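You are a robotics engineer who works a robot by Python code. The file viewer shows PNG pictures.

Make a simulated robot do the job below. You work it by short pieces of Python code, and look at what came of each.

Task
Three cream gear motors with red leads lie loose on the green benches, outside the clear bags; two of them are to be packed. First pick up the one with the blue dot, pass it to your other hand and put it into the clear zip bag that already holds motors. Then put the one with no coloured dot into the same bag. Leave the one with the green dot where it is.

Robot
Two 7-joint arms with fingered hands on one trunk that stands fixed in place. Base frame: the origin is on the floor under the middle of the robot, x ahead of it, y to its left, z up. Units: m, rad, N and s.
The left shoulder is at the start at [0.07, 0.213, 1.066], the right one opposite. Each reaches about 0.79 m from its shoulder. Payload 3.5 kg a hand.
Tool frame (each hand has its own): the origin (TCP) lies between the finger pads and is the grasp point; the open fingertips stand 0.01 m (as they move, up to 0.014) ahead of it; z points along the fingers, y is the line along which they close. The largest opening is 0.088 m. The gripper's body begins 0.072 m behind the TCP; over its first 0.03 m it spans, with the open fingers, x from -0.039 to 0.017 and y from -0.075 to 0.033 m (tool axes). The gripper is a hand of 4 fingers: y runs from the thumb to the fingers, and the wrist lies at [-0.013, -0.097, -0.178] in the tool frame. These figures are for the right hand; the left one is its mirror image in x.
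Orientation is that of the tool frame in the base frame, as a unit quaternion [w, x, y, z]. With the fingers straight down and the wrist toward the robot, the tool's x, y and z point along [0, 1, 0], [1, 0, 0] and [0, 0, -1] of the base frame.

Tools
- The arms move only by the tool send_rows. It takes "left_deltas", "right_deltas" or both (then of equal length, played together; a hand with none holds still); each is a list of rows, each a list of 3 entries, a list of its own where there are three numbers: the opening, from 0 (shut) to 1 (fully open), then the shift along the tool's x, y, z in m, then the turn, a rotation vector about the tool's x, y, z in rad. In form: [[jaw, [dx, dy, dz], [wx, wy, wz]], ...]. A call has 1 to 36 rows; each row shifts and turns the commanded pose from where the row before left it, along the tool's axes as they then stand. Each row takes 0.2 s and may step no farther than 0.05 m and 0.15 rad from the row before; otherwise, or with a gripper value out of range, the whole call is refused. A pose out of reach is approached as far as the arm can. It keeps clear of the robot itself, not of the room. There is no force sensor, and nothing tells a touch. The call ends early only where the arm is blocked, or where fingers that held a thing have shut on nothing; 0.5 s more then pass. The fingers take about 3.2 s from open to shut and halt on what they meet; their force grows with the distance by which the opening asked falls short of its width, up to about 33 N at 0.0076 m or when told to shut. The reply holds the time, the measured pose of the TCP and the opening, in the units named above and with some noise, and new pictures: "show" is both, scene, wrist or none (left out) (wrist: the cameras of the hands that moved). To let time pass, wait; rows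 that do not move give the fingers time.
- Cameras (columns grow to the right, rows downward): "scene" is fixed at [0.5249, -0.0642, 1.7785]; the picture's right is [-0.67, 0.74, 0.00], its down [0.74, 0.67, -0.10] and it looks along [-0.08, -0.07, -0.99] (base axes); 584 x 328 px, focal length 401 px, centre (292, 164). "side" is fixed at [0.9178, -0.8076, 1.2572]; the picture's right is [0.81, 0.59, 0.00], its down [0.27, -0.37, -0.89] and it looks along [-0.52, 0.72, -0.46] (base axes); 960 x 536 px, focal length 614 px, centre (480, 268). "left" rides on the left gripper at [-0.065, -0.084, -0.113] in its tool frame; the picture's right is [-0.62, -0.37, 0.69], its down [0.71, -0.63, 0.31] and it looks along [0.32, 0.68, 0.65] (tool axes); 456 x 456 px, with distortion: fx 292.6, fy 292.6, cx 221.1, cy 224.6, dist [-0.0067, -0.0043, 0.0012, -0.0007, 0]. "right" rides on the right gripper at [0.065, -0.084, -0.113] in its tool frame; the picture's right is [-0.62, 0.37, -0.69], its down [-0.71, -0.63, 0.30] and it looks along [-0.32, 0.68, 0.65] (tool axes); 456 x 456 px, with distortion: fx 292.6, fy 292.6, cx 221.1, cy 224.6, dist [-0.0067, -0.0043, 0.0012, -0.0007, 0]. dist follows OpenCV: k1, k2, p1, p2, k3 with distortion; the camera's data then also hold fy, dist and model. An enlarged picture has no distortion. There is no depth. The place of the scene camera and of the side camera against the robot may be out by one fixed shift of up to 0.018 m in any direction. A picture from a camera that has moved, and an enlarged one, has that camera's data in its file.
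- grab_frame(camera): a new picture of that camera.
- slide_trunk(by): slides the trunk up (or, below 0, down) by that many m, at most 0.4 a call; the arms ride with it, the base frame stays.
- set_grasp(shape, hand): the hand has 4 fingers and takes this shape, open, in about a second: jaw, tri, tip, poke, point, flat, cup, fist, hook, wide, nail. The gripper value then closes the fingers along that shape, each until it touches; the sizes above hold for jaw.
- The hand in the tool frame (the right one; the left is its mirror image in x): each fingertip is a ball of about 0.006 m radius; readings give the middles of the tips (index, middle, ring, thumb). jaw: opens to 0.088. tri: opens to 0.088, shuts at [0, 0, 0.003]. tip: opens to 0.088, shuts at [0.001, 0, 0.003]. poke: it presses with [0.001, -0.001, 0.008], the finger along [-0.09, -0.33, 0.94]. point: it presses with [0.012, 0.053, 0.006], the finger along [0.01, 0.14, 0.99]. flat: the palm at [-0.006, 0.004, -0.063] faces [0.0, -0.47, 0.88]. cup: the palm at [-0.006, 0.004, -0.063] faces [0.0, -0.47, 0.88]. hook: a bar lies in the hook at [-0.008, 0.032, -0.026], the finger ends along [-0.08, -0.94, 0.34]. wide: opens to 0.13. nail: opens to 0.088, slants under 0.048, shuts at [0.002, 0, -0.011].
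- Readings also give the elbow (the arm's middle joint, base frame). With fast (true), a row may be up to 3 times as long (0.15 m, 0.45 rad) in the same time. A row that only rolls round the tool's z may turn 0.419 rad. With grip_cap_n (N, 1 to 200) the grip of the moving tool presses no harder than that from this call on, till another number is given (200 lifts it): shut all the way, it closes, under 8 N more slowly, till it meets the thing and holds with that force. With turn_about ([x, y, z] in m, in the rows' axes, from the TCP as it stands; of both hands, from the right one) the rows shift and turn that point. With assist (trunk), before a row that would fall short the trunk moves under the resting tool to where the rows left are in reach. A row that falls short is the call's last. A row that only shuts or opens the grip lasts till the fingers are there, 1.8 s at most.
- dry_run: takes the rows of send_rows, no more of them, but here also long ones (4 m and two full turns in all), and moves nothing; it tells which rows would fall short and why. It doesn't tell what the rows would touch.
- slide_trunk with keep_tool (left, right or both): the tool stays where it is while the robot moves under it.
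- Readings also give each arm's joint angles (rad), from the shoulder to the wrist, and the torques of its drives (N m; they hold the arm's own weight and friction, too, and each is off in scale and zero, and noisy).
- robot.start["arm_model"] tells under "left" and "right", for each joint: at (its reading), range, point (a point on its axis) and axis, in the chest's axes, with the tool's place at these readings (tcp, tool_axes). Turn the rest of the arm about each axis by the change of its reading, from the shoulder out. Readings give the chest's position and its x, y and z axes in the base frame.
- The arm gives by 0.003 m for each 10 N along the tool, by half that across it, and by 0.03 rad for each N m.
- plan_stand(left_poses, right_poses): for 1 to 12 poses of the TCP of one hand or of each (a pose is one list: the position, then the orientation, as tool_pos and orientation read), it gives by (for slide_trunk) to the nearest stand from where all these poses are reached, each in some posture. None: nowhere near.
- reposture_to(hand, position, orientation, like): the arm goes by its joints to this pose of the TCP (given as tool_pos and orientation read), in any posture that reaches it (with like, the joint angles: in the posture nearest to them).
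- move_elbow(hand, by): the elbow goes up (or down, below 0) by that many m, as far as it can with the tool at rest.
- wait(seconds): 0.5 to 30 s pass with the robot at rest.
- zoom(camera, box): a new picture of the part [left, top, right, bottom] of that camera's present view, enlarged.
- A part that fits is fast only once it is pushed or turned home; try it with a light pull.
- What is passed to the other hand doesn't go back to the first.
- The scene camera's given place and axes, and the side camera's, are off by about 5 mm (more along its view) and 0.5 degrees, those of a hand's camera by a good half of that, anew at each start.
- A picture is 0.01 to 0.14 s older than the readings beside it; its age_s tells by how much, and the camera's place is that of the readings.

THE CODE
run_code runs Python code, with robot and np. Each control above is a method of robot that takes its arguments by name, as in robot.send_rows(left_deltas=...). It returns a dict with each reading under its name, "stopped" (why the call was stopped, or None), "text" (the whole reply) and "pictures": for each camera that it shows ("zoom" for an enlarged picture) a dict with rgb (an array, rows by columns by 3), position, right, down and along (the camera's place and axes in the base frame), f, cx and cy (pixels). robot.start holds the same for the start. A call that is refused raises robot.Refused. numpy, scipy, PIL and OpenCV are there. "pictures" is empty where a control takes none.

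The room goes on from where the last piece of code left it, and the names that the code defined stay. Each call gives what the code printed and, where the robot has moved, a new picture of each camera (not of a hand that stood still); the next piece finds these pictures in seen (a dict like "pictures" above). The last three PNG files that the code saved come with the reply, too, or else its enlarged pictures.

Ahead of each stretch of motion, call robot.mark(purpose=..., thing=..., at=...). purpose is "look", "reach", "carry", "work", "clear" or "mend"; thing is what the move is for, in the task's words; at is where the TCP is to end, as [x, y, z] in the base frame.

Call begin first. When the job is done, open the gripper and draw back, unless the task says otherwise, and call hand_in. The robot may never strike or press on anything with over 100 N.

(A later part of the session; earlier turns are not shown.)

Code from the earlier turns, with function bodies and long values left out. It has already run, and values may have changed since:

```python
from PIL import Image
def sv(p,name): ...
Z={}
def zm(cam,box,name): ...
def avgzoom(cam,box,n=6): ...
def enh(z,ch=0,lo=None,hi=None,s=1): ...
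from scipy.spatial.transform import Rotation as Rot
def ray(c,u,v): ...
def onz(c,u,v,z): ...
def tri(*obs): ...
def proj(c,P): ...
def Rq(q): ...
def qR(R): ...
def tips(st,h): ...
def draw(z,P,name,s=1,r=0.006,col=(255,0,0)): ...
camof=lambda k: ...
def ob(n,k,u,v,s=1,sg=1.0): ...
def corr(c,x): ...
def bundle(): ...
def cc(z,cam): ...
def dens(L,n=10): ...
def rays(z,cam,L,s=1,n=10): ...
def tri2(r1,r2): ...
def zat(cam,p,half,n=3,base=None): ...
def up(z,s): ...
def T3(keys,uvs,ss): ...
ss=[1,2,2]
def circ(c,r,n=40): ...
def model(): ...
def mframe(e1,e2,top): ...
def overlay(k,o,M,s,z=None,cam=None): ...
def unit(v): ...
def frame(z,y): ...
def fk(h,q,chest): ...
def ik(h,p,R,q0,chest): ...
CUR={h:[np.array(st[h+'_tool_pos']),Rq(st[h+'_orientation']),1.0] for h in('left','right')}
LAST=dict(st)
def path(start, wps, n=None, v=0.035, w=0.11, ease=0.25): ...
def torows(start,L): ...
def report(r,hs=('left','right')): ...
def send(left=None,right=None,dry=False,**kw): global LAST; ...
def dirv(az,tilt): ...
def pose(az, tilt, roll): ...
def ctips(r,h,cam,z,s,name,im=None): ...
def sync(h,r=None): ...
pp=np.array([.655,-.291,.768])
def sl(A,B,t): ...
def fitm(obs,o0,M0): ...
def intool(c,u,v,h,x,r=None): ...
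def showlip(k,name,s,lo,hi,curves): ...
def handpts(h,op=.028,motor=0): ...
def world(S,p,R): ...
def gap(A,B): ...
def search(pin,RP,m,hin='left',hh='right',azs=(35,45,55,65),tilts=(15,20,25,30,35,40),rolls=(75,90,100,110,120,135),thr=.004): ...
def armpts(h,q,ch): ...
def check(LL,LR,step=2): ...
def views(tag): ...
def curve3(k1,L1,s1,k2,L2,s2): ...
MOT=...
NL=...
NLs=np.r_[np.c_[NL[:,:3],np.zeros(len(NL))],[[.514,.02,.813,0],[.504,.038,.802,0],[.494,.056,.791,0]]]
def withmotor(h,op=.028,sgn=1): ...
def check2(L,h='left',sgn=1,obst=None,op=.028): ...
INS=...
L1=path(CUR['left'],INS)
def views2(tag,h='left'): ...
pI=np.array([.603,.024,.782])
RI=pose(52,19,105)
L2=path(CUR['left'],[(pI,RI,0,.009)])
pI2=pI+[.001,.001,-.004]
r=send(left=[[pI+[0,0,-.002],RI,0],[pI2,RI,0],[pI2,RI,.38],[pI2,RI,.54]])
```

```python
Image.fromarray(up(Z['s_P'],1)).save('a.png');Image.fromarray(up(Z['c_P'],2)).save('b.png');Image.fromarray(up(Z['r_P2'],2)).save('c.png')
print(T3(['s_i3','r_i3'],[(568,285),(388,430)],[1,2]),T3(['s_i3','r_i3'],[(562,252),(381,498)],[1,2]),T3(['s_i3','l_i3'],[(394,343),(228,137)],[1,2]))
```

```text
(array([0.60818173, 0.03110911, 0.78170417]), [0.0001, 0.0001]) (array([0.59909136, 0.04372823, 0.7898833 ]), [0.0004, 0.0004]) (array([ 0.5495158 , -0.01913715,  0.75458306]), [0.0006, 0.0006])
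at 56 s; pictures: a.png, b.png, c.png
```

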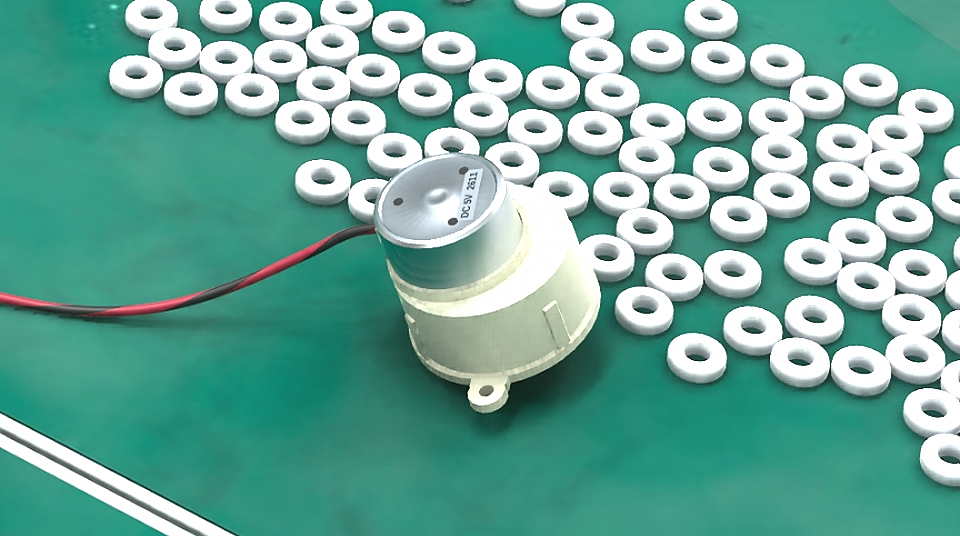

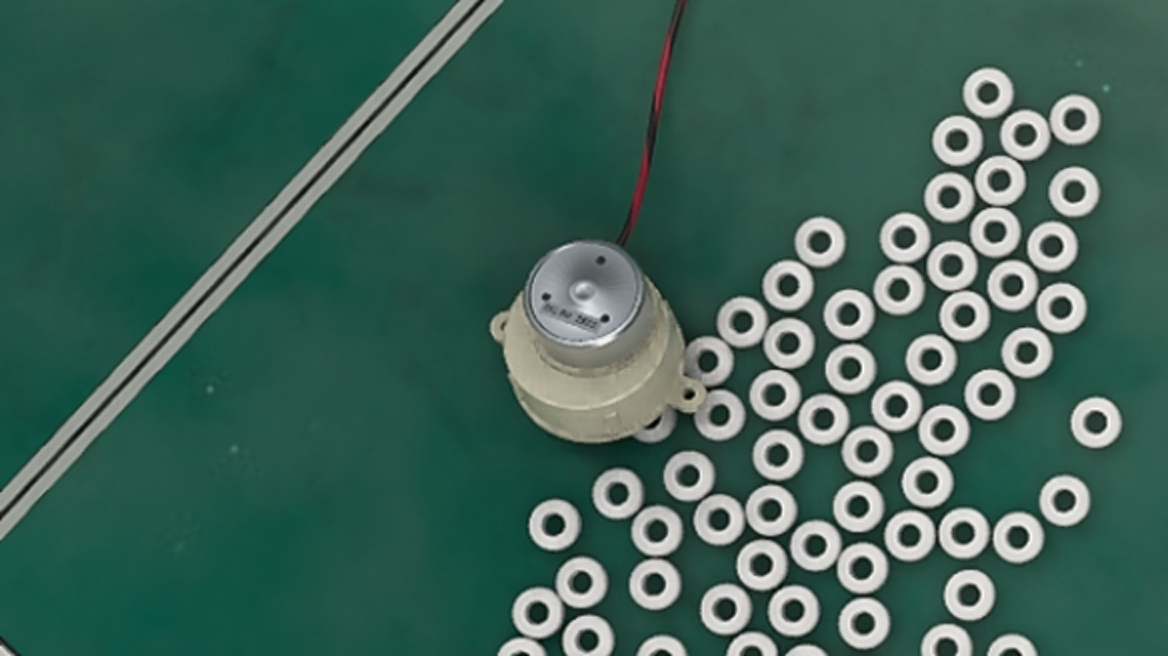

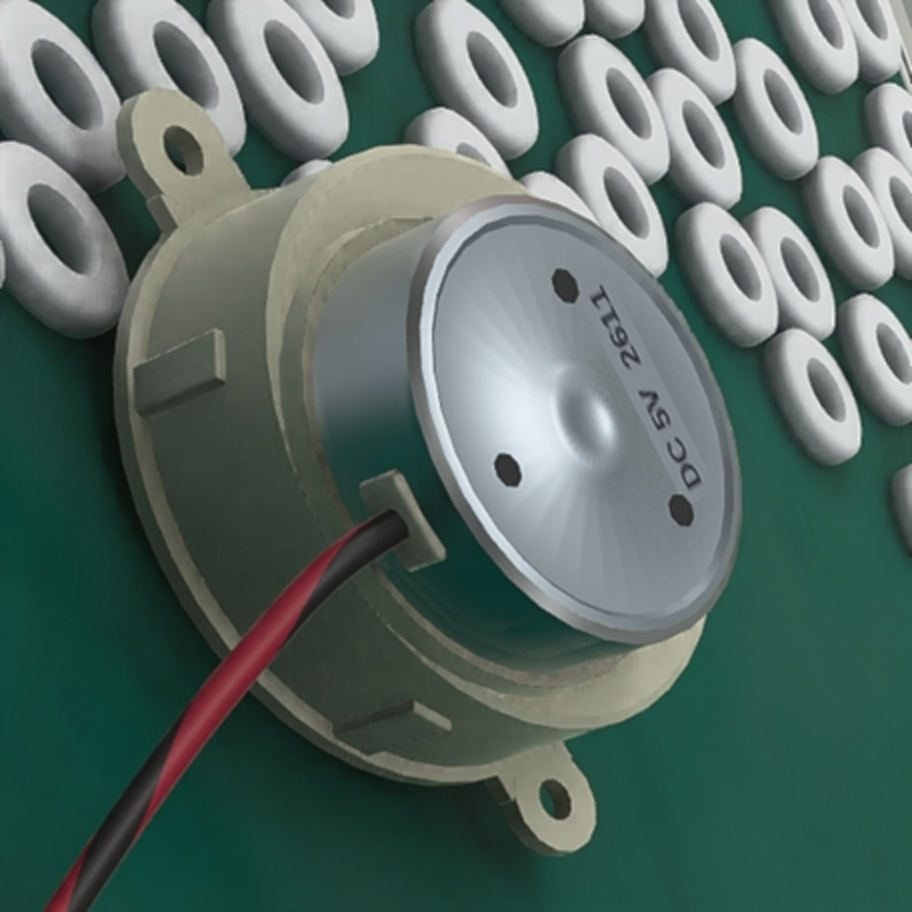

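```python
K=['s_P','c_P','r_P2']
FP={n:T3(K,u,ss) for n,u in dict(e1=[(487,390),(503,326),(555,799)],e2=[None,(690,394),(183,152)],top=[(440,197),(584,290),(584,415)]).items()}
print(FP)
oP,MP=mframe(FP['e1'][0],FP['e2'][0],FP['top'][0]);print(oP,MP.round(3))
MOT=np.r_[MOT[:7],[[.603,.037,.77,.022]]]
ch=np.array(LAST['chest position']); ql0=np.array(LAST['left_joint angles']); qr0=np.array([1.63,.27,.64,1.6,-.33,.87,.22])
# left holder candidates
HOLD=[]
for pin in ([.55,-.003,.853],[.575,-.015,.858]):
  for az in(10,25,40,55):
    for tilt in(15,30,45):
      for roll in(120,135,150,165):
        R=pose(az,tilt,roll); q,e,er=ik('left',np.array(pin),R,ql0,ch)
        if e<.001 and er<.01 and q[1]>-.36: HOLD.append((pin,az,tilt,roll,q,np.r_[world(handpts('left',0),pin,R),armpts('left',q,ch)]))
print(len(HOLD))
INSR=[]
for az in(60,75,90,105):
    for tilt in(20,28,36):
        for roll in(45,60,75,90):
            R=pose(az,tilt,roll);p=np.array([.605,-.012,.778]);q,e,er=ik('right',p,R,qr0,ch)
            A=np.r_[world(withmotor('right',.044,-1),p,R),armpts('right',q,ch)]
            lo=(A[:,2]-A[:,3]).min()
            if e<.001 and lo>.755 and gap(A,MOT)>0.002:
                best=[max([(gap(A,h[5]),h[1:4]) for h in HOLD if h[0][0]==x0]) for x0 in(.55,.575)]
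                ins=A[A[:,1]+A[:,3]>np.interp(A[:,0],[.49,.53,.56,.62,.66],[.04,0,-.015,-.055,-.085])]
                print(az,tilt,roll,'low %.3f mot %.3f top %.3f'%(lo,gap(A,MOT),(ins[:,2]+ins[:,3]).max()),[(round(float(b[0]),3),b[1]) for b in best],q.round(1))
```

```text
{'e1': (array([ 0.66599209, -0.30782274,  0.75802598]), [0.0003, 0.0003, 0.0004]), 'e2': (array([ 0.65094291, -0.26973123,  0.75993592]), [0.0004, 0.0004]), 'top': (array([ 0.64693149, -0.29468524,  0.78280222]), [0.0004, 0.0003, 0.0002])}
[ 0.6584675  -0.28877699  0.75898095] [[-0.367 -0.88  -0.302]
 [ 0.929 -0.331 -0.166]
 [ 0.047 -0.341  0.939]]
81
60 20 75 low 0.757 mot 0.005 top 0.815 [(0.038, (55, 45, 120)), (0.043, (25, 45, 120))] [ 1.4  0.4  0.7  1.5 -0.9  0.7 -0.4]
60 20 90 low 0.757 mot 0.005 top 0.808 [(0.01, (55, 45, 135)), (0.035, (55, 45, 150))] [ 1.5  0.4  0.7  1.6 -0.6  0.8  0. ]
60 28 60 low 0.757 mot 0.005 top 0.829 [(0.039, (40, 45, 120)), (0.036, (10, 45, 120))] [ 1.4  0.4  0.6  1.5 -0.9  0.6 -0.7]
60 28 75 low 0.757 mot 0.005 top 0.823 [(0.028, (55, 45, 135)), (0.031, (25, 45, 120))] [ 1.6  0.3  0.6  1.6 -0.7  0.8 -0.3]
60 28 90 low 0.757 mot 0.005 top 0.812 [(0.003, (55, 45, 150)), (0.023, (55, 45, 135))] [ 1.6  0.4  0.7  1.7 -0.3  0.8  0.1]
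60 36 60 low 0.756 mot 0.005 top 0.837 [(0.027, (40, 45, 120)), (0.026, (10, 45, 120))] [ 1.6  0.3  0.5  1.6 -0.7  0.7 -0.5]
60 36 75 low 0.756 mot 0.005 top 0.828 [(0.015, (55, 45, 135)), (0.019, (25, 45, 120))] [ 1.6  0.3  0.6  1.6 -0.4  0.8 -0.2]
60 36 90 low 0.756 mot 0.005 top 0.822 [(-0.004, (55, 45, 150)), (0.01, (55, 45, 120))] [1.6 0.4 0.8 1.7 0.1 0.8 0.2]
75 20 75 low 0.757 mot 0.005 top 0.818 [(0.033, (55, 45, 120)), (0.046, (55, 45, 135))] [ 1.4  0.4  0.7  1.4 -0.8  0.3 -0.4]
75 20 90 low 0.757 mot 0.005 top 0.811 [(0.012, (10, 45, 120)), (0.021, (55, 45, 135))] [ 1.5  0.4  0.6  1.5 -0.6  0.4 -0. ]
75 28 60 low 0.757 mot 0.005 top 0.832 [(0.046, (55, 45, 120)), (0.044, (10, 45, 120))] [ 1.4  0.4  0.7  1.3 -0.8  0.2 -0.6]
75 28 75 low 0.757 mot 0.005 top 0.823 [(0.018, (55, 45, 120)), (0.035, (55, 45, 135))] [ 1.5  0.4  0.6  1.4 -0.7  0.4 -0.3]
75 28 90 low 0.757 mot 0.005 top 0.817 [(-0.001, (10, 15, 165)), (0.011, (55, 45, 150))] [ 1.6  0.4  0.6  1.5 -0.4  0.5 -0. ]
75 36 60 low 0.756 mot 0.005 top 0.837 [(0.033, (55, 45, 120)), (0.034, (10, 45, 120))] [ 1.6  0.4  0.6  1.4 -0.7  0.3 -0.6]
75 36 75 low 0.756 mot 0.005 top 0.833 [(0.006, (55, 45, 120)), (0.022, (55, 45, 120))] [ 1.6  0.4  0.6  1.5 -0.5  0.5 -0.3]
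75 36 90 low 0.756 mot 0.005 top 0.828 [(-0.0, (10, 15, 165)), (0.008, (55, 45, 150))] [ 1.7  0.4  0.7  1.6 -0.2  0.5  0. ]
90 20 75 low 0.757 mot 0.005 top 0.821 [(0.053, (10, 45, 120)), (0.051, (10, 45, 120))] [ 1.3  0.4  0.8  1.1 -0.8 -0.1 -0.3]
90 20 90 low 0.757 mot 0.005 top 0.814 [(0.036, (10, 15, 165)), (0.029, (10, 45, 120))] [ 1.5  0.4  0.7  1.3 -0.7  0.  -0. ]
90 28 60 low 0.757 mot 0.005 top 0.835 [(0.061, (10, 45, 120)), (0.049, (10, 30, 120))] [ 1.3  0.4  0.8  1.  -0.8 -0.2 -0.5]
90 28 75 low 0.757 mot 0.005 top 0.831 [(0.037, (10, 45, 120)), (0.035, (10, 45, 120))] [ 1.5  0.4  0.6  1.2 -0.7 -0.  -0.3]
90 28 90 low 0.757 mot 0.005 top 0.826 [(0.028, (10, 15, 165)), (0.012, (10, 45, 120))] [ 1.6  0.4  0.6  1.4 -0.5  0.1 -0. ]
90 36 60 low 0.756 mot 0.005 top 0.845 [(0.046, (10, 45, 120)), (0.043, (10, 45, 135))] [ 1.5  0.4  0.6  1.1 -0.8 -0.1 -0.5]
90 36 75 low 0.756 mot 0.005 top 0.842 [(0.02, (10, 45, 120)), (0.02, (55, 45, 120))] [ 1.6  0.4  0.6  1.3 -0.6  0.1 -0.3]
90 36 90 low 0.756 mot 0.005 top 0.838 [(0.02, (10, 15, 165)), (-0.004, (10, 45, 120))] [ 1.7  0.4  0.6  1.4 -0.4  0.1 -0.1]
105 20 75 low 0.757 mot 0.005 top 0.825 [(0.064, (10, 45, 135)), (0.055, (10, 45, 165))] [ 1.2  0.3  1.1  0.7 -0.7 -0.7 -0.3]
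105 20 90 low 0.757 mot 0.005 top 0.820 [(0.06, (10, 45, 120)), (0.046, (10, 45, 120))] [ 1.4  0.4  0.8  0.9 -0.7 -0.4 -0. ]
105 28 60 low 0.757 mot 0.005 top 0.837 [(0.064, (10, 45, 135)), (0.053, (10, 45, 165))] [ 1.1  0.3  1.2  0.6 -0.6 -0.9 -0.7]
105 28 75 low 0.757 mot 0.005 top 0.834 [(0.06, (10, 45, 120)), (0.05, (10, 45, 120))] [ 1.3  0.4  0.8  0.9 -0.7 -0.5 -0.3]
105 28 90 low 0.757 mot 0.005 top 0.829 [(0.053, (10, 15, 165)), (0.032, (10, 15, 165))] [ 1.5  0.4  0.7  1.1 -0.6 -0.3 -0.1]
105 36 60 low 0.756 mot 0.005 top 0.846 [(0.064, (10, 45, 135)), (0.049, (10, 45, 165))] [ 1.3  0.3  0.9  0.8 -0.7 -0.7 -0.6]
105 36 75 low 0.756 mot 0.005 top 0.845 [(0.046, (10, 15, 165)), (0.035, (10, 45, 120))] [ 1.5  0.3  0.7  1.  -0.7 -0.4 -0.3]
105 36 90 low 0.756 mot 0.005 top 0.844 [(0.043, (10, 15, 165)), (0.02, (10, 15, 165))] [ 1.6  0.3  0.6  1.2 -0.5 -0.2 -0.1]
at 56 s; pictures: none, as the robot has not moved
```

```python
Bnow=np.r_[world(handpts('right',0),LAST['right_tool_pos'],Rq(LAST['right_orientation'])),armpts('right',np.array(LAST['right_joint angles']),ch)]
RI2=pose(68,22,72);p2=np.array([.607,-.012,.779]);q2,_,_=ik('right',p2,RI2,qr0,ch)
Bl=[np.r_[world(withmotor('right',.044,-1),p2+d,RI2),armpts('right',ik('right',p2+d,RI2,q2,ch)[0],ch)] for d in(np.zeros(3),np.array([-.03,-.04,.02]))]
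nf=unit([.68,-.2,-.66]); rows=[]
for lp in (NL[2,:3],NL[3,:3],NL[4,:3]):
  for az in(35,45,55,65):
    for tilt in(15,25,35):
      for roll in(115,125,135,150):
        R=pose(az,tilt,roll); p=lp+unit([.45,.88,0])*.016-R[:,2]*.003
        q,e,er=ik('left',p,R,ql0,ch); q_,e_,er_=ik('left',p-dirv(60,5)*.035,R,q,ch)
        if max(e,e_)>.001 or min(q[1],q_[1])<-.38: continue
        A=np.r_[world(handpts('left',.026),p,R),armpts('left',q,ch)];A0=np.r_[world(handpts('left',0),p,R),armpts('left',q,ch)]
        rows.append([lp[0],az,tilt,roll,gap(A,Bnow),min(gap(A0,b) for b in Bl),np.degrees(np.arccos(R[:,1]@nf)),q_[1],q_[4],q_[5]])
rows=np.array(rows);print(rows[(rows[:,4]>.008)&(rows[:,5]>.005)].round(3))
```

```text
[[  0.551  35.     25.    115.      0.009   0.006  45.754  -0.154   1.135   0.64 ]
 [  0.551  35.     25.    125.      0.014   0.006  44.602  -0.155   1.098   0.491]
 [  0.551  35.     35.    125.      0.011   0.017  50.328  -0.053   0.976   0.344]
 [  0.551  35.     35.    135.      0.012   0.014  52.13   -0.083   0.965   0.183]
 [  0.551  35.     35.    150.      0.013   0.012  57.145  -0.162   0.969  -0.064]
 [  0.551  45.     25.    135.      0.008   0.009  38.159  -0.293   1.175   0.234]
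 [  0.543  35.     35.    115.      0.017   0.01   49.946  -0.04    1.008   0.533]
 [  0.543  35.     35.    125.      0.022   0.007  50.328  -0.046   0.979   0.379]
 [  0.543  35.     35.    135.      0.021   0.005  52.13   -0.073   0.967   0.219]
 [  0.543  45.     35.    115.      0.01    0.013  42.84   -0.178   1.123   0.439]
 [  0.543  45.     35.    125.      0.015   0.012  43.014  -0.163   1.081   0.307]
 [  0.543  45.     35.    135.      0.016   0.01   45.017  -0.173   1.057   0.159]
 [  0.543  45.     35.    150.      0.015   0.007  50.906  -0.229   1.044  -0.082]
 [  0.543  55.     35.    125.      0.009   0.017  35.758  -0.275   1.165   0.207]
 [  0.543  55.     35.    135.      0.01    0.017  37.774  -0.272   1.133   0.073]
 [  0.536  55.     35.    115.      0.015   0.006  36.109  -0.301   1.218   0.34 ]
 [  0.536  55.     35.    125.      0.018   0.008  35.758  -0.271   1.168   0.232]
 [  0.536  55.     35.    135.      0.016   0.007  37.774  -0.264   1.133   0.101]
 [  0.536  55.     35.    150.      0.016   0.006  44.421  -0.299   1.106  -0.127]]
at 56 s; pictures: none, as the robot has not moved
```

```python
RT=pose(48,31,128); pT=NL[3,:3]+unit([.45,.88,0])*.016-RT[:,2]*.003
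preT=pT-dirv(66,0)*.042
W=[(pI2-RI[:,2]*.025+[0,0,.002],RI,.54,.008),(np.array([.562,-.03,.80]),pose(46,22,108),.46,.014),(np.array([.538,-.047,.825]),pose(44,27,118),.36,.014),(preT,RT,.32,.012)]
L=path(CUR['left'],W)
def check3(L,h,obst,other=None):
    o='right' if h=='left' else 'left'; q=np.array(LAST[h+'_joint angles'])
    B=other if other is not None else np.r_[world(handpts(o,0),LAST[o+'_tool_pos'],Rq(LAST[o+'_orientation'])),armpts(o,np.array(LAST[o+'_joint angles']),ch)]
    for i,a in enumerate(L):
        q,e,_=ik(h,a[0],a[1],q,ch); A=np.r_[world(handpts(h,a[2]*.088),a[0],a[1]),armpts(h,q,ch)]
        print(i,np.round(a[0],3),'other %.3f low %.3f mot %.3f lip %.3f'%(gap(A,B),(A[:,2]-A[:,3]).min(),gap(A,MOT),gap(A,obst)),q.round(1),round(e,3))
check3(L,'left',NLs)
send(left=L+[[pT,RT,.3]],dry=True)
```

```text
0 [0.604 0.025 0.778] other 0.013 low 0.757 mot -0.002 lip 0.010 [ 1.3 -0.   1.4  1.3  1.   1.3 -1.9] 0.0
1 [0.603 0.023 0.779] other 0.013 low 0.759 mot -0.001 lip 0.011 [ 1.3  0.   1.5  1.3  0.9  1.4 -2. ] 0.0
2 [0.6   0.02  0.781] other 0.013 low 0.760 mot 0.001 lip 0.010 [ 1.3  0.   1.5  1.3  0.9  1.4 -2.1] 0.0
3 [0.596 0.015 0.784] other 0.013 low 0.763 mot 0.005 lip 0.008 [ 1.3  0.   1.5  1.3  0.9  1.4 -2.1] 0.0
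4 [0.591 0.009 0.787] other 0.014 low 0.766 mot 0.012 lip 0.006 [ 1.2  0.   1.6  1.3  0.9  1.5 -2.1] 0.0
5 [0.585 0.001 0.79 ] other 0.016 low 0.770 mot 0.019 lip 0.004 [ 1.2  0.   1.6  1.3  0.9  1.5 -2.2] 0.0
6 [ 0.578 -0.011  0.793] other 0.019 low 0.773 mot 0.024 lip 0.007 [ 1.2  0.   1.6  1.4  0.9  1.5 -2.2] 0.0
7 [ 0.569 -0.022  0.796] other 0.023 low 0.776 mot 0.032 lip 0.011 [ 1.2  0.   1.7  1.4  0.9  1.5 -2.2] 0.0
8 [ 0.561 -0.031  0.801] other 0.026 low 0.780 mot 0.040 lip 0.011 [ 1.1  0.   1.7  1.4  1.   1.5 -2.3] 0.0
9 [ 0.551 -0.039  0.809] other 0.030 low 0.788 mot 0.051 lip 0.015 [ 1.1 -0.   1.9  1.5  1.   1.5 -2.4] 0.0
10 [ 0.542 -0.045  0.818] other 0.031 low 0.797 mot 0.061 lip 0.018 [ 1.  -0.   2.   1.5  1.   1.6 -2.6] 0.0
11 [ 0.537 -0.047  0.828] other 0.029 low 0.806 mot 0.067 lip 0.019 [ 0.9 -0.1  2.2  1.5  1.   1.6 -2.8] 0.0
12 [ 0.534 -0.043  0.836] other 0.026 low 0.814 mot 0.071 lip 0.018 [ 0.8 -0.1  2.3  1.5  1.   1.7 -3. ] 0.0
13 [ 0.532 -0.038  0.842] other 0.023 low 0.820 mot 0.073 lip 0.016 [ 0.8 -0.2  2.5  1.5  1.2  1.8 -3. ] 0.0
14 [ 0.532 -0.035  0.846] other 0.022 low 0.823 mot 0.075 lip 0.016 [ 0.8 -0.3  2.6  1.5  1.2  1.8 -3. ] 0.001
15 [ 0.532 -0.033  0.847] other 0.021 low 0.825 mot 0.075 lip 0.016 [ 0.8 -0.3  2.6  1.5  1.2  1.8 -3. ] 0.002
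17 rows; max {'left_deltas': (np.float64(0.042), np.float64(0.082))} every row is in reach
left fingertips at the last pose, as now bent (base frame): [[0.557, -0.015, 0.824], [0.568, -0.017, 0.833], [0.535, -0.023, 0.887], [0.54, 0.031, 0.861]]
at 56 s; pictures: scene, side
```

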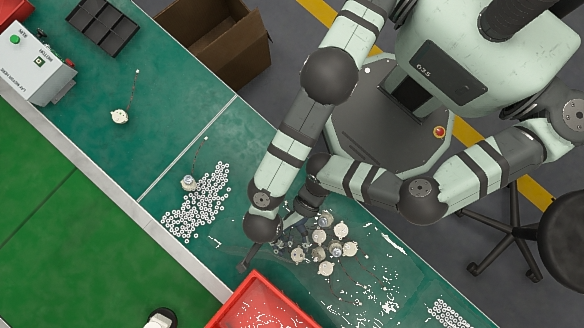

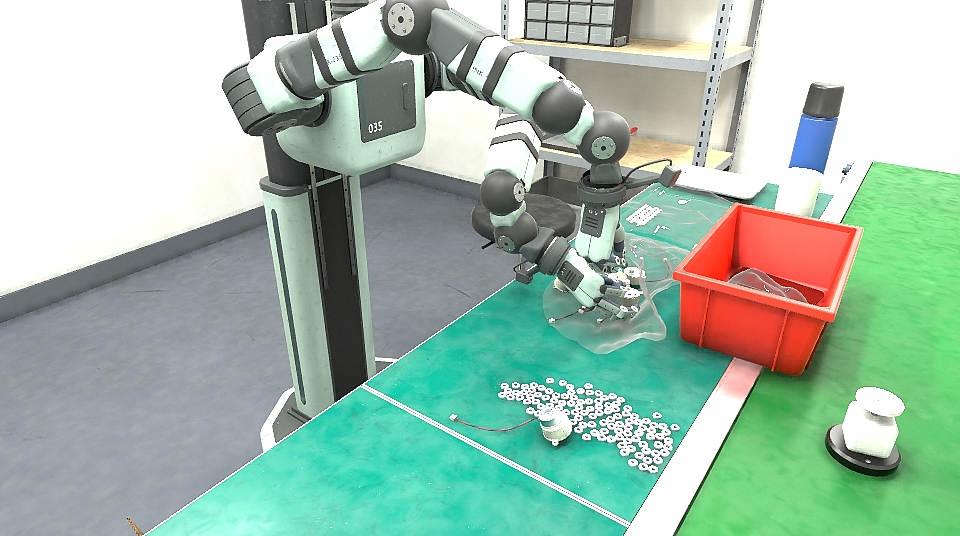

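```python
W[0]=(pI2-RI[:,2]*.025+[0,-.001,0],RI,.54,.008); W[1]=(np.array([.564,-.031,.798]),pose(46,22,108),.46,.014)
L=path(CUR['left'],W)
robot.mark(purpose='clear',thing='gear motor with the blue dot, in the bag',at=preT.tolist())
r=send(left=L); print(r['left_fingertips'])
Z['s_t1']=avgzoom('side',[500,200,710,365],4);Z['r_t1']=avgzoom('right',[100,220,336,456],8);Z['l_t1']=avgzoom('left',[156,156,456,456],8)
showlip('s_t1','a.png',1,None,0,[NLs[:,:3]]);showlip('r_t1','b.png',2,None,0,[NLs[:,:3]]);showlip('l_t1','c.png',2,None,0,[NLs[:,:3],[pT]])
```

```text
t 59.3 stopped None chest [0.004, -0.0009, 1.0646]
left [0.533, -0.0347, 0.8461] err [ 0.0015 -0.0014 -0.0008] [-0.004 -0.007 -0.004] open 0.0289 q [1.904, -0.213, 1.157, 1.496, 1.269, 0.389, -1.511] elbow [0.3418, 0.1239, 1.1474]
[[-0.0067, 0.0207, 0.0033], [0.0076, 0.0195, 0.0028], [0.0211, -0.0067, -0.0467], [0.0, -0.0211, 0.0018]]
at 60 s; pictures: scene, left, side, a.png, b.png, c.png
```

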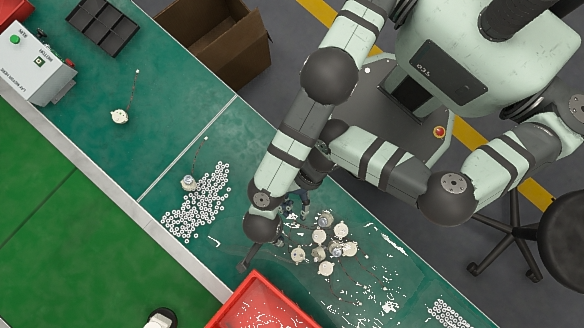

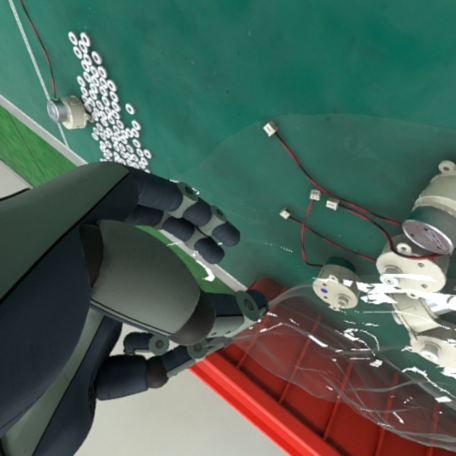

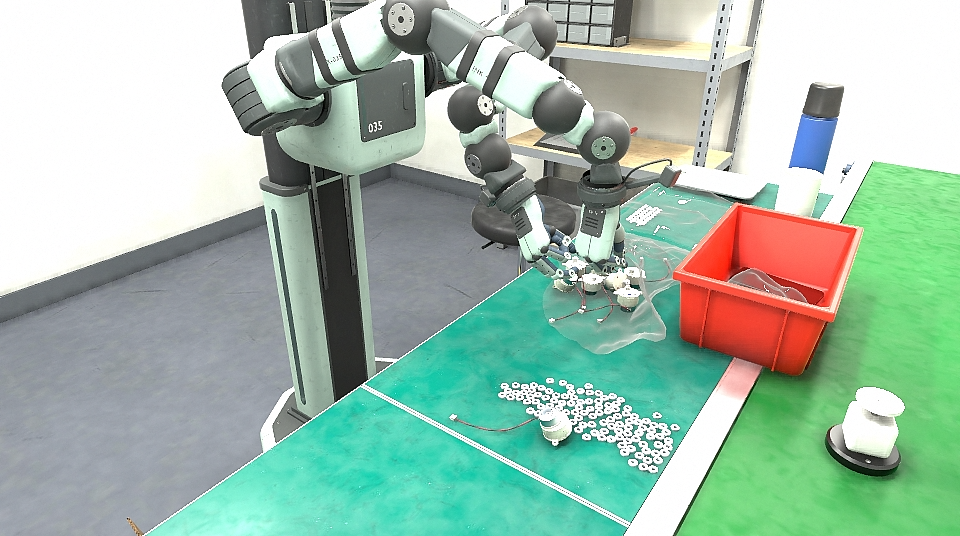

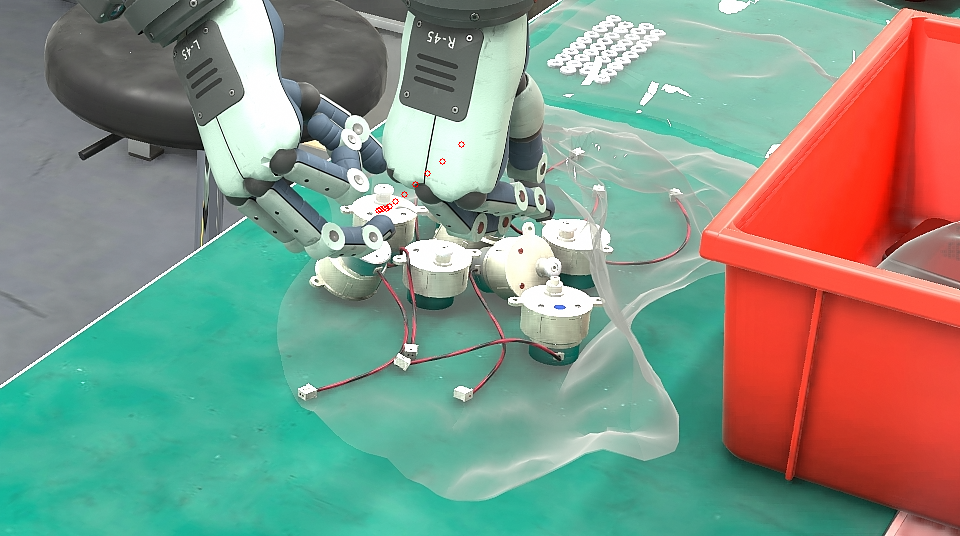

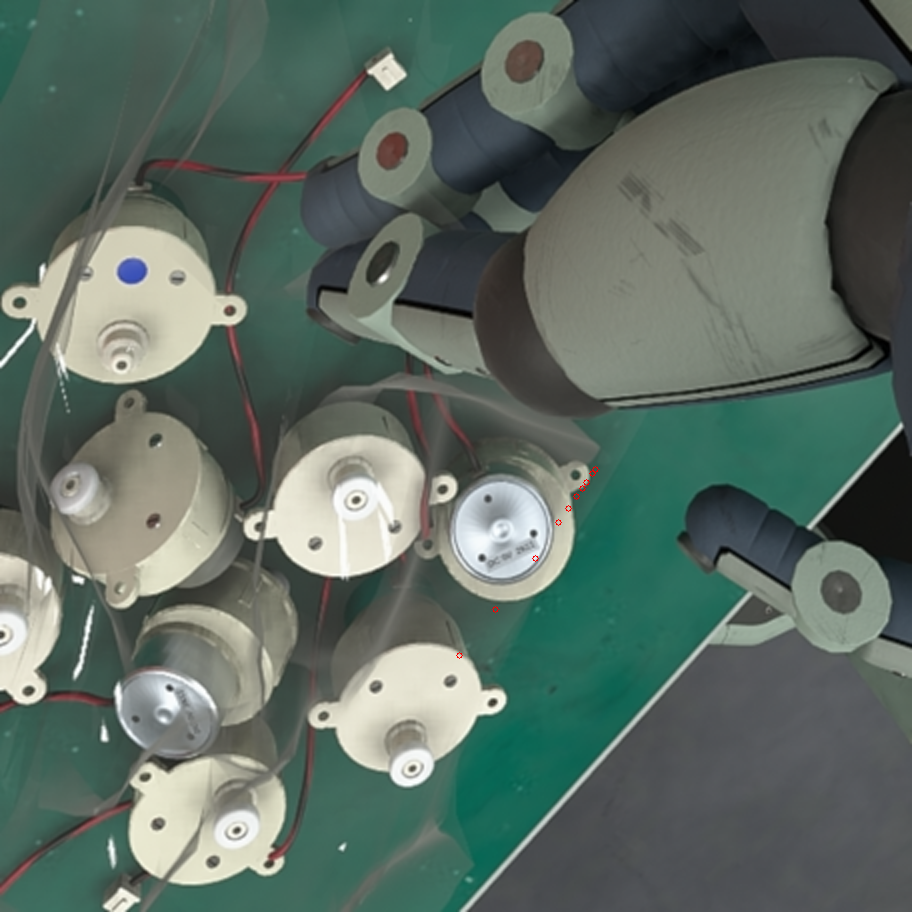

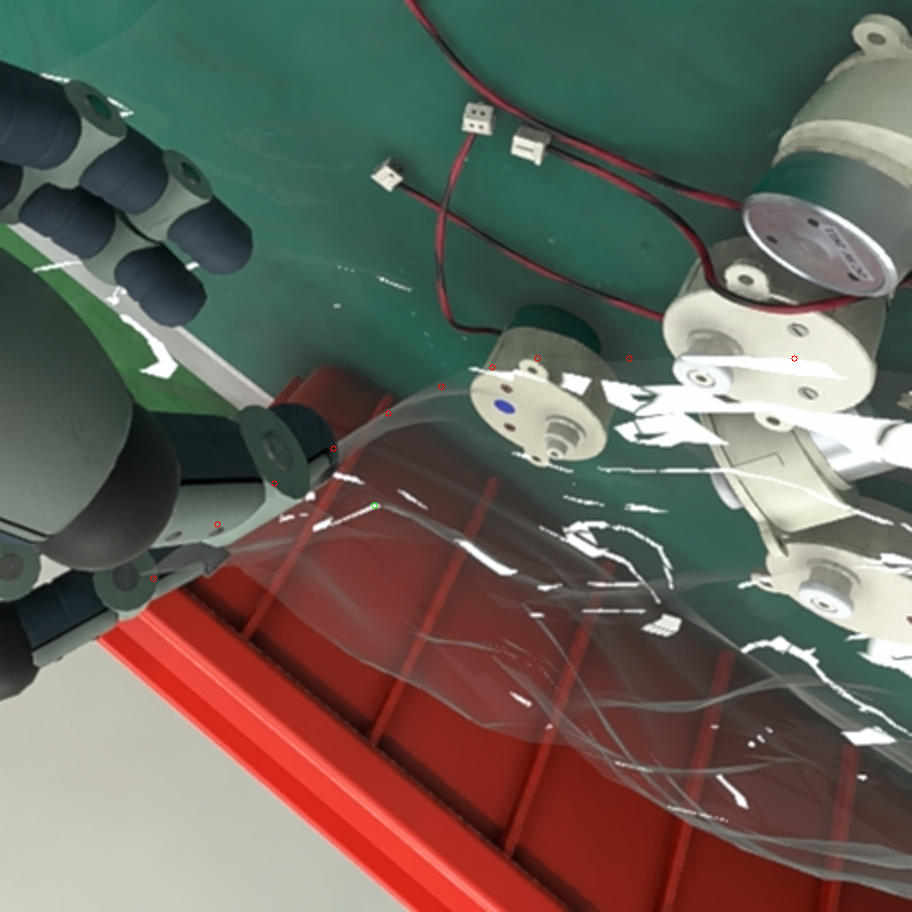

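```python
robot.mark(purpose='reach',thing='upper lip of the clear zip bag, to hold it open',at=pT.tolist())
L=path(CUR['left'],[(pT,RT,.28)],v=.011)
r=send(left=L)
Z['r_t2']=avgzoom('right',[100,220,336,456],4);showlip('r_t2','a.png',2,None,0,[])
r=send(left=[[pT,RT,0.]],grip_cap_n=15); print(r['left_fingertips'])
Z['r_t3']=avgzoom('right',[100,220,336,456],4);Z['l_t3']=avgzoom('left',[156,156,456,456],4)
showlip('r_t3','b.png',2,None,0,[]);showlip('l_t3','c.png',2,None,0,[])
```

```text
t 61.3 stopped None chest [0.0041, -0.0006, 1.0646]
left [0.5493, 0.0058, 0.8463] err [ 0.0007  0.0007 -0.0006] [-0.004 -0.007 -0.004] open 0.0262 q [1.92, -0.087, 1.117, 1.581, 1.206, 0.412, -1.56] elbow [0.3481, 0.1621, 1.1551]
t 63.6 stopped None chest [0.0042, -0.0005, 1.0645]
left [0.5506, 0.0074, 0.8451] err [ 0.002   0.0023 -0.0018] [-0.001 -0.007 -0.005] open 0.0 q [1.92, -0.087, 1.117, 1.58, 1.204, 0.412, -1.562] elbow [0.3507, 0.162, 1.1542]
[[-0.0041, -0.0022, 0.0026], [0.0076, 0.0021, 0.0041], [0.0213, -0.0055, -0.0507], [0.004, -0.0051, 0.0029]]
at 64 s; pictures: scene, left, side, a.png, b.png, c.png
```

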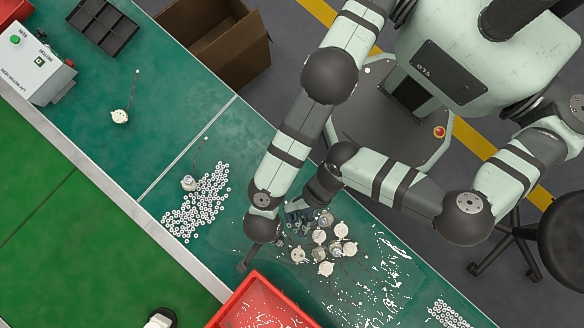

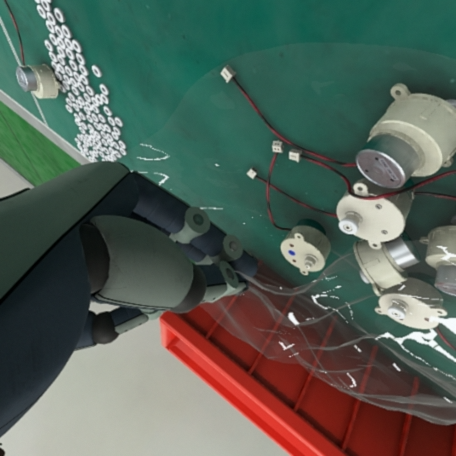

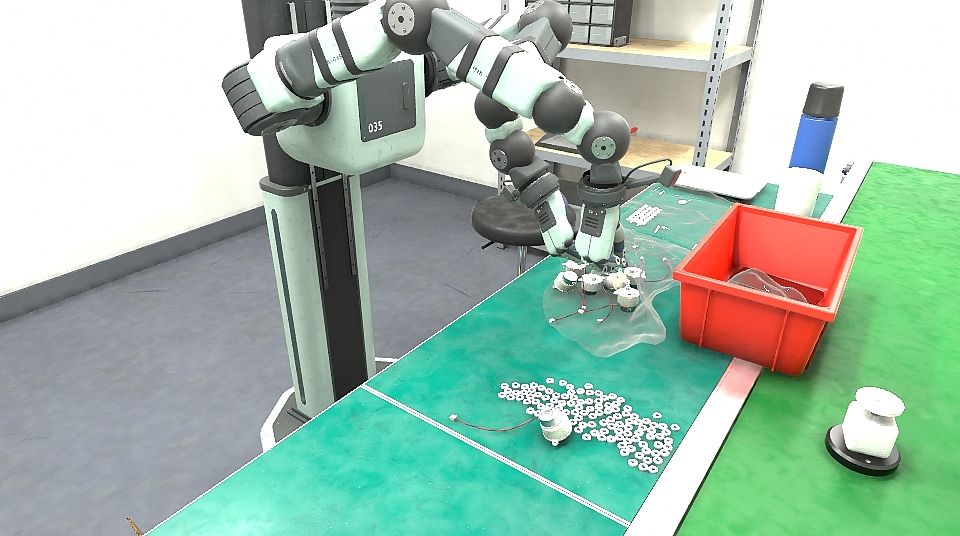

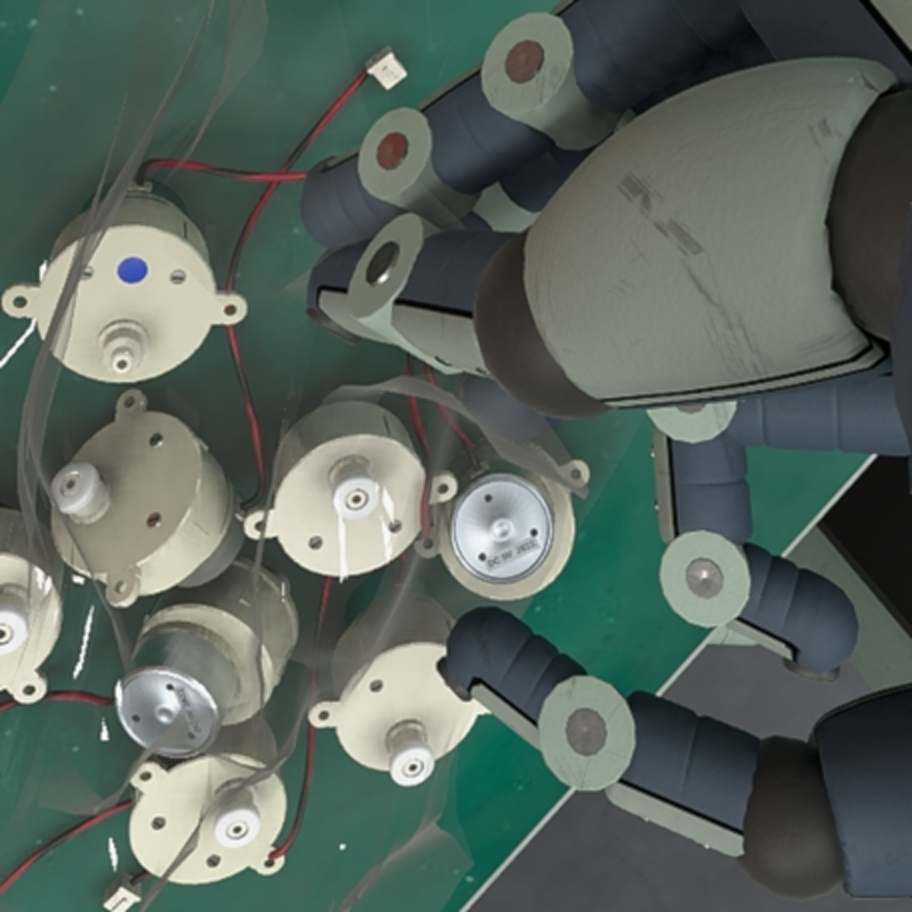

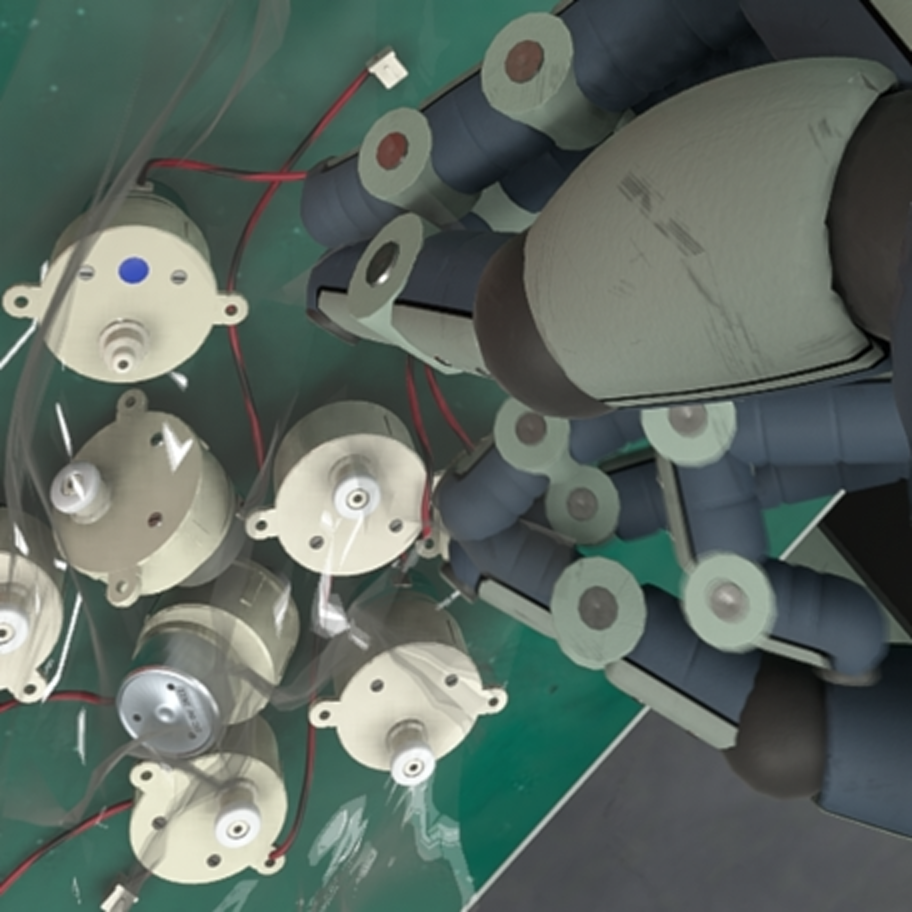

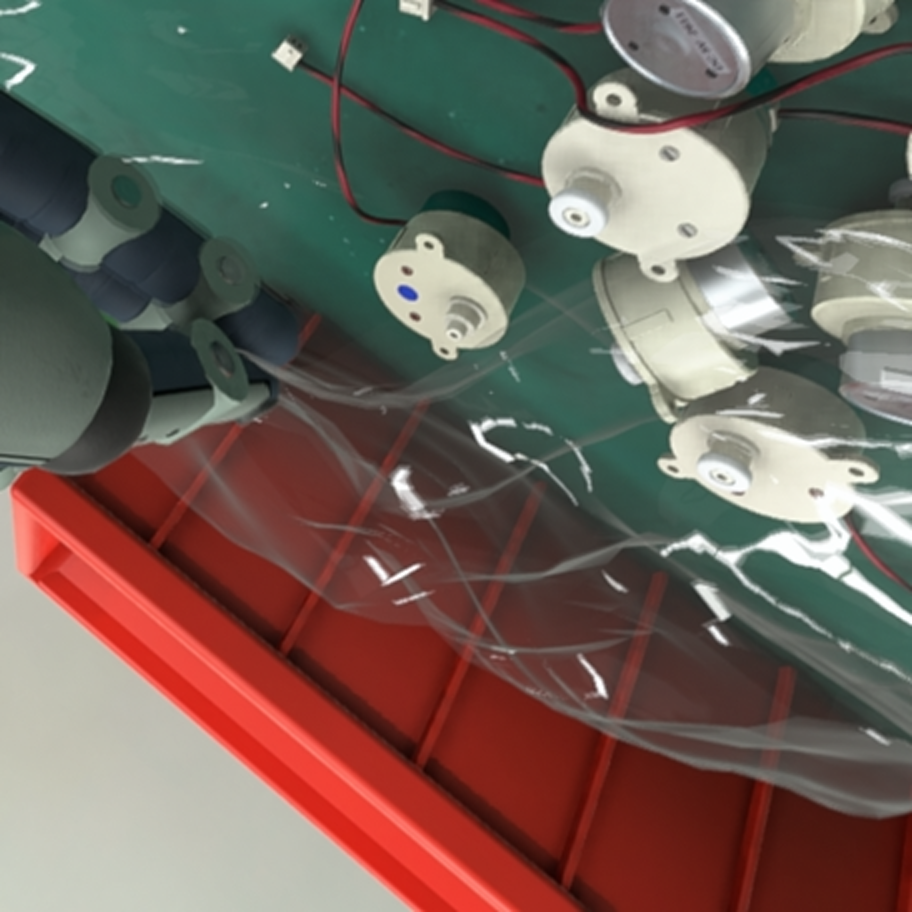

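```python
a=np.radians(-52); Rg0=frame(-MP[:,2],MP@[np.cos(a),np.sin(a),0]); RgP=Rg0@Rot.from_rotvec([0,np.radians(-6),0]).as_matrix()
pgP=oP+MP[:,2]*.008+RgP@[.0,.0012,-.003]
print(RgP.round(2),pgP)
A=world(handpts('right',.05),pgP,RgP);print('low',(A[:,2]-A[:,3]).min(), ik('right',pgP,RgP,np.array([1.95,.27,-.6,1.2,-.65,.4,-1.]),ch))
pR0,RR0=CUR['right'][0],CUR['right'][1]
preP=pgP-RgP[:,2]*.05
print(np.degrees(Rot.from_matrix(RgP@RR0.T).as_rotvec()))
Rmid=frame([.2,.3,-1],dirv(-15,0))
W=[(pR0+[.003,-.035,.008],RR0,.25,.012),(np.array([.62,-.13,.875]),sl(RR0,Rmid,.3),.35,.03),(np.array([.635,-.235,.87]),Rmid,.55,.03),(preP,RgP,.62,.02)]
L=path([pR0,RR0,.25],W,w=.125,ease=.18); print(len(L))
check3(L[::2],'right',NLs)
send(right=L+[[pgP,RgP,.58]],dry=True)
```

```text
[[-0.79  0.47  0.39]
 [ 0.54  0.83  0.11]
 [-0.27  0.3  -0.92]] [ 0.65545454 -0.28943835  0.76959517]
low 0.7512406805527224 (array([ 1.67954522,  0.53314233,  0.09735653,  0.87530501, -0.85017211, -0.32821352, -1.17161672]), np.float64(3.040843724819365e-06), np.float64(2.8245945250854753e-05))
[-47.32365479 -72.61847163 139.15614223]
32
0 [ 0.602 -0.023  0.858] other 0.015 low 0.839 mot 0.074 lip 0.024 [ 2.1 -0.1  0.4  1.1  0.4 -0.9  1.7] 0.0
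1 [ 0.602 -0.029  0.86 ] other 0.018 low 0.841 mot 0.079 lip 0.027 [ 2.  -0.1  0.6  1.   0.6 -0.9  1.5] 0.0
2 [ 0.604 -0.045  0.864] other 0.027 low 0.845 mot 0.093 lip 0.031 [ 2.  -0.   0.6  1.   0.7 -0.9  1.4] 0.0
3 [ 0.608 -0.077  0.869] other 0.047 low 0.849 mot 0.119 lip 0.052 [ 2.1  0.   0.6  1.1  0.7 -0.9  1.3] 0.0
4 [ 0.618 -0.12   0.875] other 0.070 low 0.854 mot 0.152 lip 0.087 [ 2.1  0.1  0.6  1.2  0.7 -0.6  1. ] 0.0
5 [ 0.624 -0.152  0.875] other 0.087 low 0.855 mot 0.175 lip 0.115 [ 2.1  0.2  0.6  1.3  0.7 -0.4  0.8] 0.0
6 [ 0.628 -0.18   0.874] other 0.106 low 0.856 mot 0.198 lip 0.142 [ 2.2  0.3  0.6  1.4  0.7 -0.2  0.5] 0.0
7 [ 0.632 -0.205  0.873] other 0.121 low 0.858 mot 0.220 lip 0.167 [2.2 0.5 0.7 1.5 0.7 0.  0.2] 0.0
8 [ 0.634 -0.225  0.871] other 0.115 low 0.861 mot 0.240 lip 0.177 [ 2.1  0.6  0.7  1.6  0.6  0.2 -0.1] 0.0
9 [ 0.635 -0.241  0.869] other 0.118 low 0.855 mot 0.257 lip 0.186 [ 2.1  0.8  0.8  1.6  0.5  0.3 -0.4] 0.0
10 [ 0.635 -0.256  0.863] other 0.131 low 0.847 mot 0.275 lip 0.202 [ 2.   0.9  0.9  1.6  0.4  0.2 -0.8] 0.0
11 [ 0.636 -0.269  0.855] other 0.156 low 0.836 mot 0.285 lip 0.226 [ 1.9  1.   0.9  1.6  0.3  0.1 -1.1] 0.0
12 [ 0.636 -0.281  0.844] other 0.190 low 0.823 mot 0.286 lip 0.249 [ 1.9  1.   0.9  1.5  0.1 -0.1 -1.4] 0.0
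13 [ 0.636 -0.289  0.831] other 0.214 low 0.810 mot 0.284 lip 0.248 [ 1.9  0.9  0.8  1.4 -0.  -0.3 -1.6] 0.0
14 [ 0.636 -0.293  0.821] other 0.212 low 0.801 mot 0.282 lip 0.247 [ 1.9  0.9  0.6  1.3 -0.2 -0.4 -1.7] 0.0
15 [ 0.636 -0.295  0.816] other 0.212 low 0.797 mot 0.280 lip 0.246 [ 1.9  0.8  0.5  1.2 -0.3 -0.5 -1.7] 0.0
33 rows; max {'right_deltas': (np.float64(0.05), np.float64(0.162))} every row is in reach
right fingertips at the last pose, as now bent (base frame): [[0.649, -0.285, 0.765], [0.663, -0.291, 0.768], [0.649, -0.309, 0.824], [0.653, -0.295, 0.765]]
at 66 s; pictures: scene, side
```

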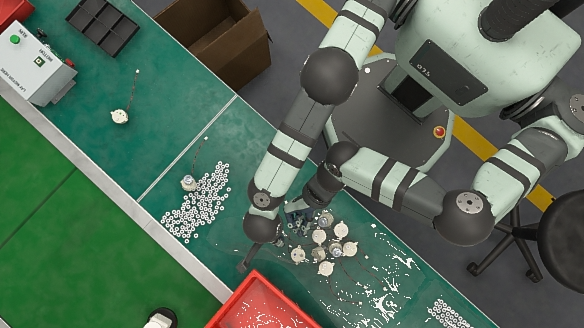

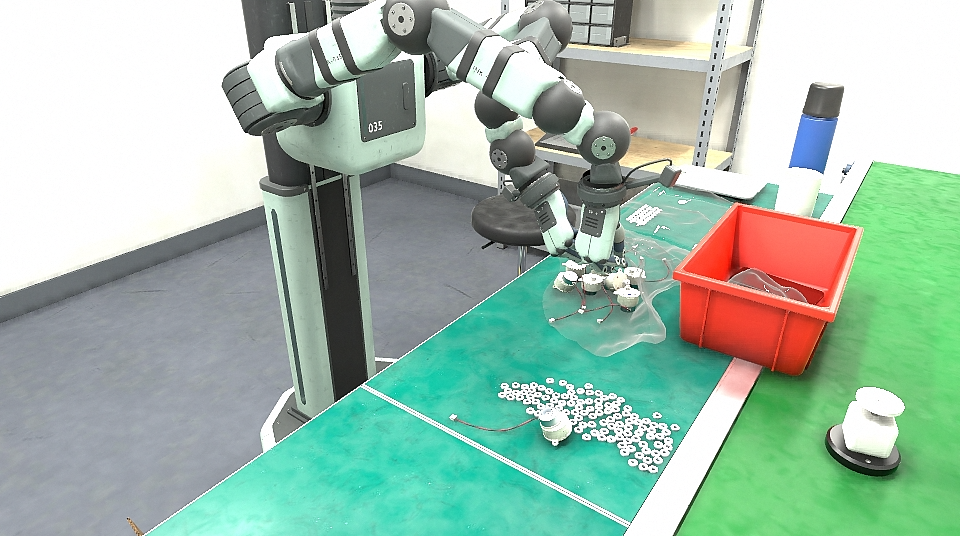

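```python
pgP=oP+MP[:,2]*.0088+RgP@[.0,.0025,-.003]; preP=pgP-RgP[:,2]*.05
W=[(pR0+[.003,-.035,.008],RR0,.25,.012),(np.array([.62,-.13,.875]),sl(RR0,RgP,.2),.35,.03),(np.array([.635,-.235,.87]),sl(RR0,RgP,.58),.55,.03),(preP,RgP,.58,.02)]
L=path([pR0,RR0,.25],W,w=.125,ease=.18)
d=send(right=L,dry=True); assert 'every row' in d['text']
assert max(np.linalg.norm(x[2]) for x in torows(CUR['right'],L))<.15
robot.mark(purpose='clear',thing='upper lip of the clear zip bag',at=W[0][0].tolist())
r=send(right=[[pR0,RR0,.25]])
robot.mark(purpose='reach',thing='gear motor with no coloured dot',at=pgP.tolist())
r=send(right=L)
Z['r_P3']=zat('right',pp,80); ctips(r,'right','right',Z['r_P3'],2,'a.png',overlay('r_P3',oP,MP,2))
Z['s_v1']=avgzoom('side',[480,200,720,410],5);showlip('s_v1','b.png',1,0,220,[])
Z['c_v1']=avgzoom('scene',[195,185,405,328],8);showlip('c_v1','c.png',2,20,130,[])
```

```text
32 rows; max {'right_deltas': (np.float64(0.017), np.float64(0.16))} every row is in reach
right fingertips at the last pose, as now bent (base frame): [[0.63, -0.29, 0.812], [0.644, -0.296, 0.815], [0.63, -0.314, 0.871], [0.634, -0.3, 0.811]]
Traceback (most recent call last):
  File "code49", line 6, in <module>
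    assert max(np.linalg.norm(x[2]) for x in torows(CUR['right'],L))<.15
           ^^^^^^^^^^^^^^^^^^^^^^^^^^^^^^^^^^^^^^^^^^^^^^^^^^^^^^^^^^^^^
AssertionError
at 66 s; pictures: scene, side
```

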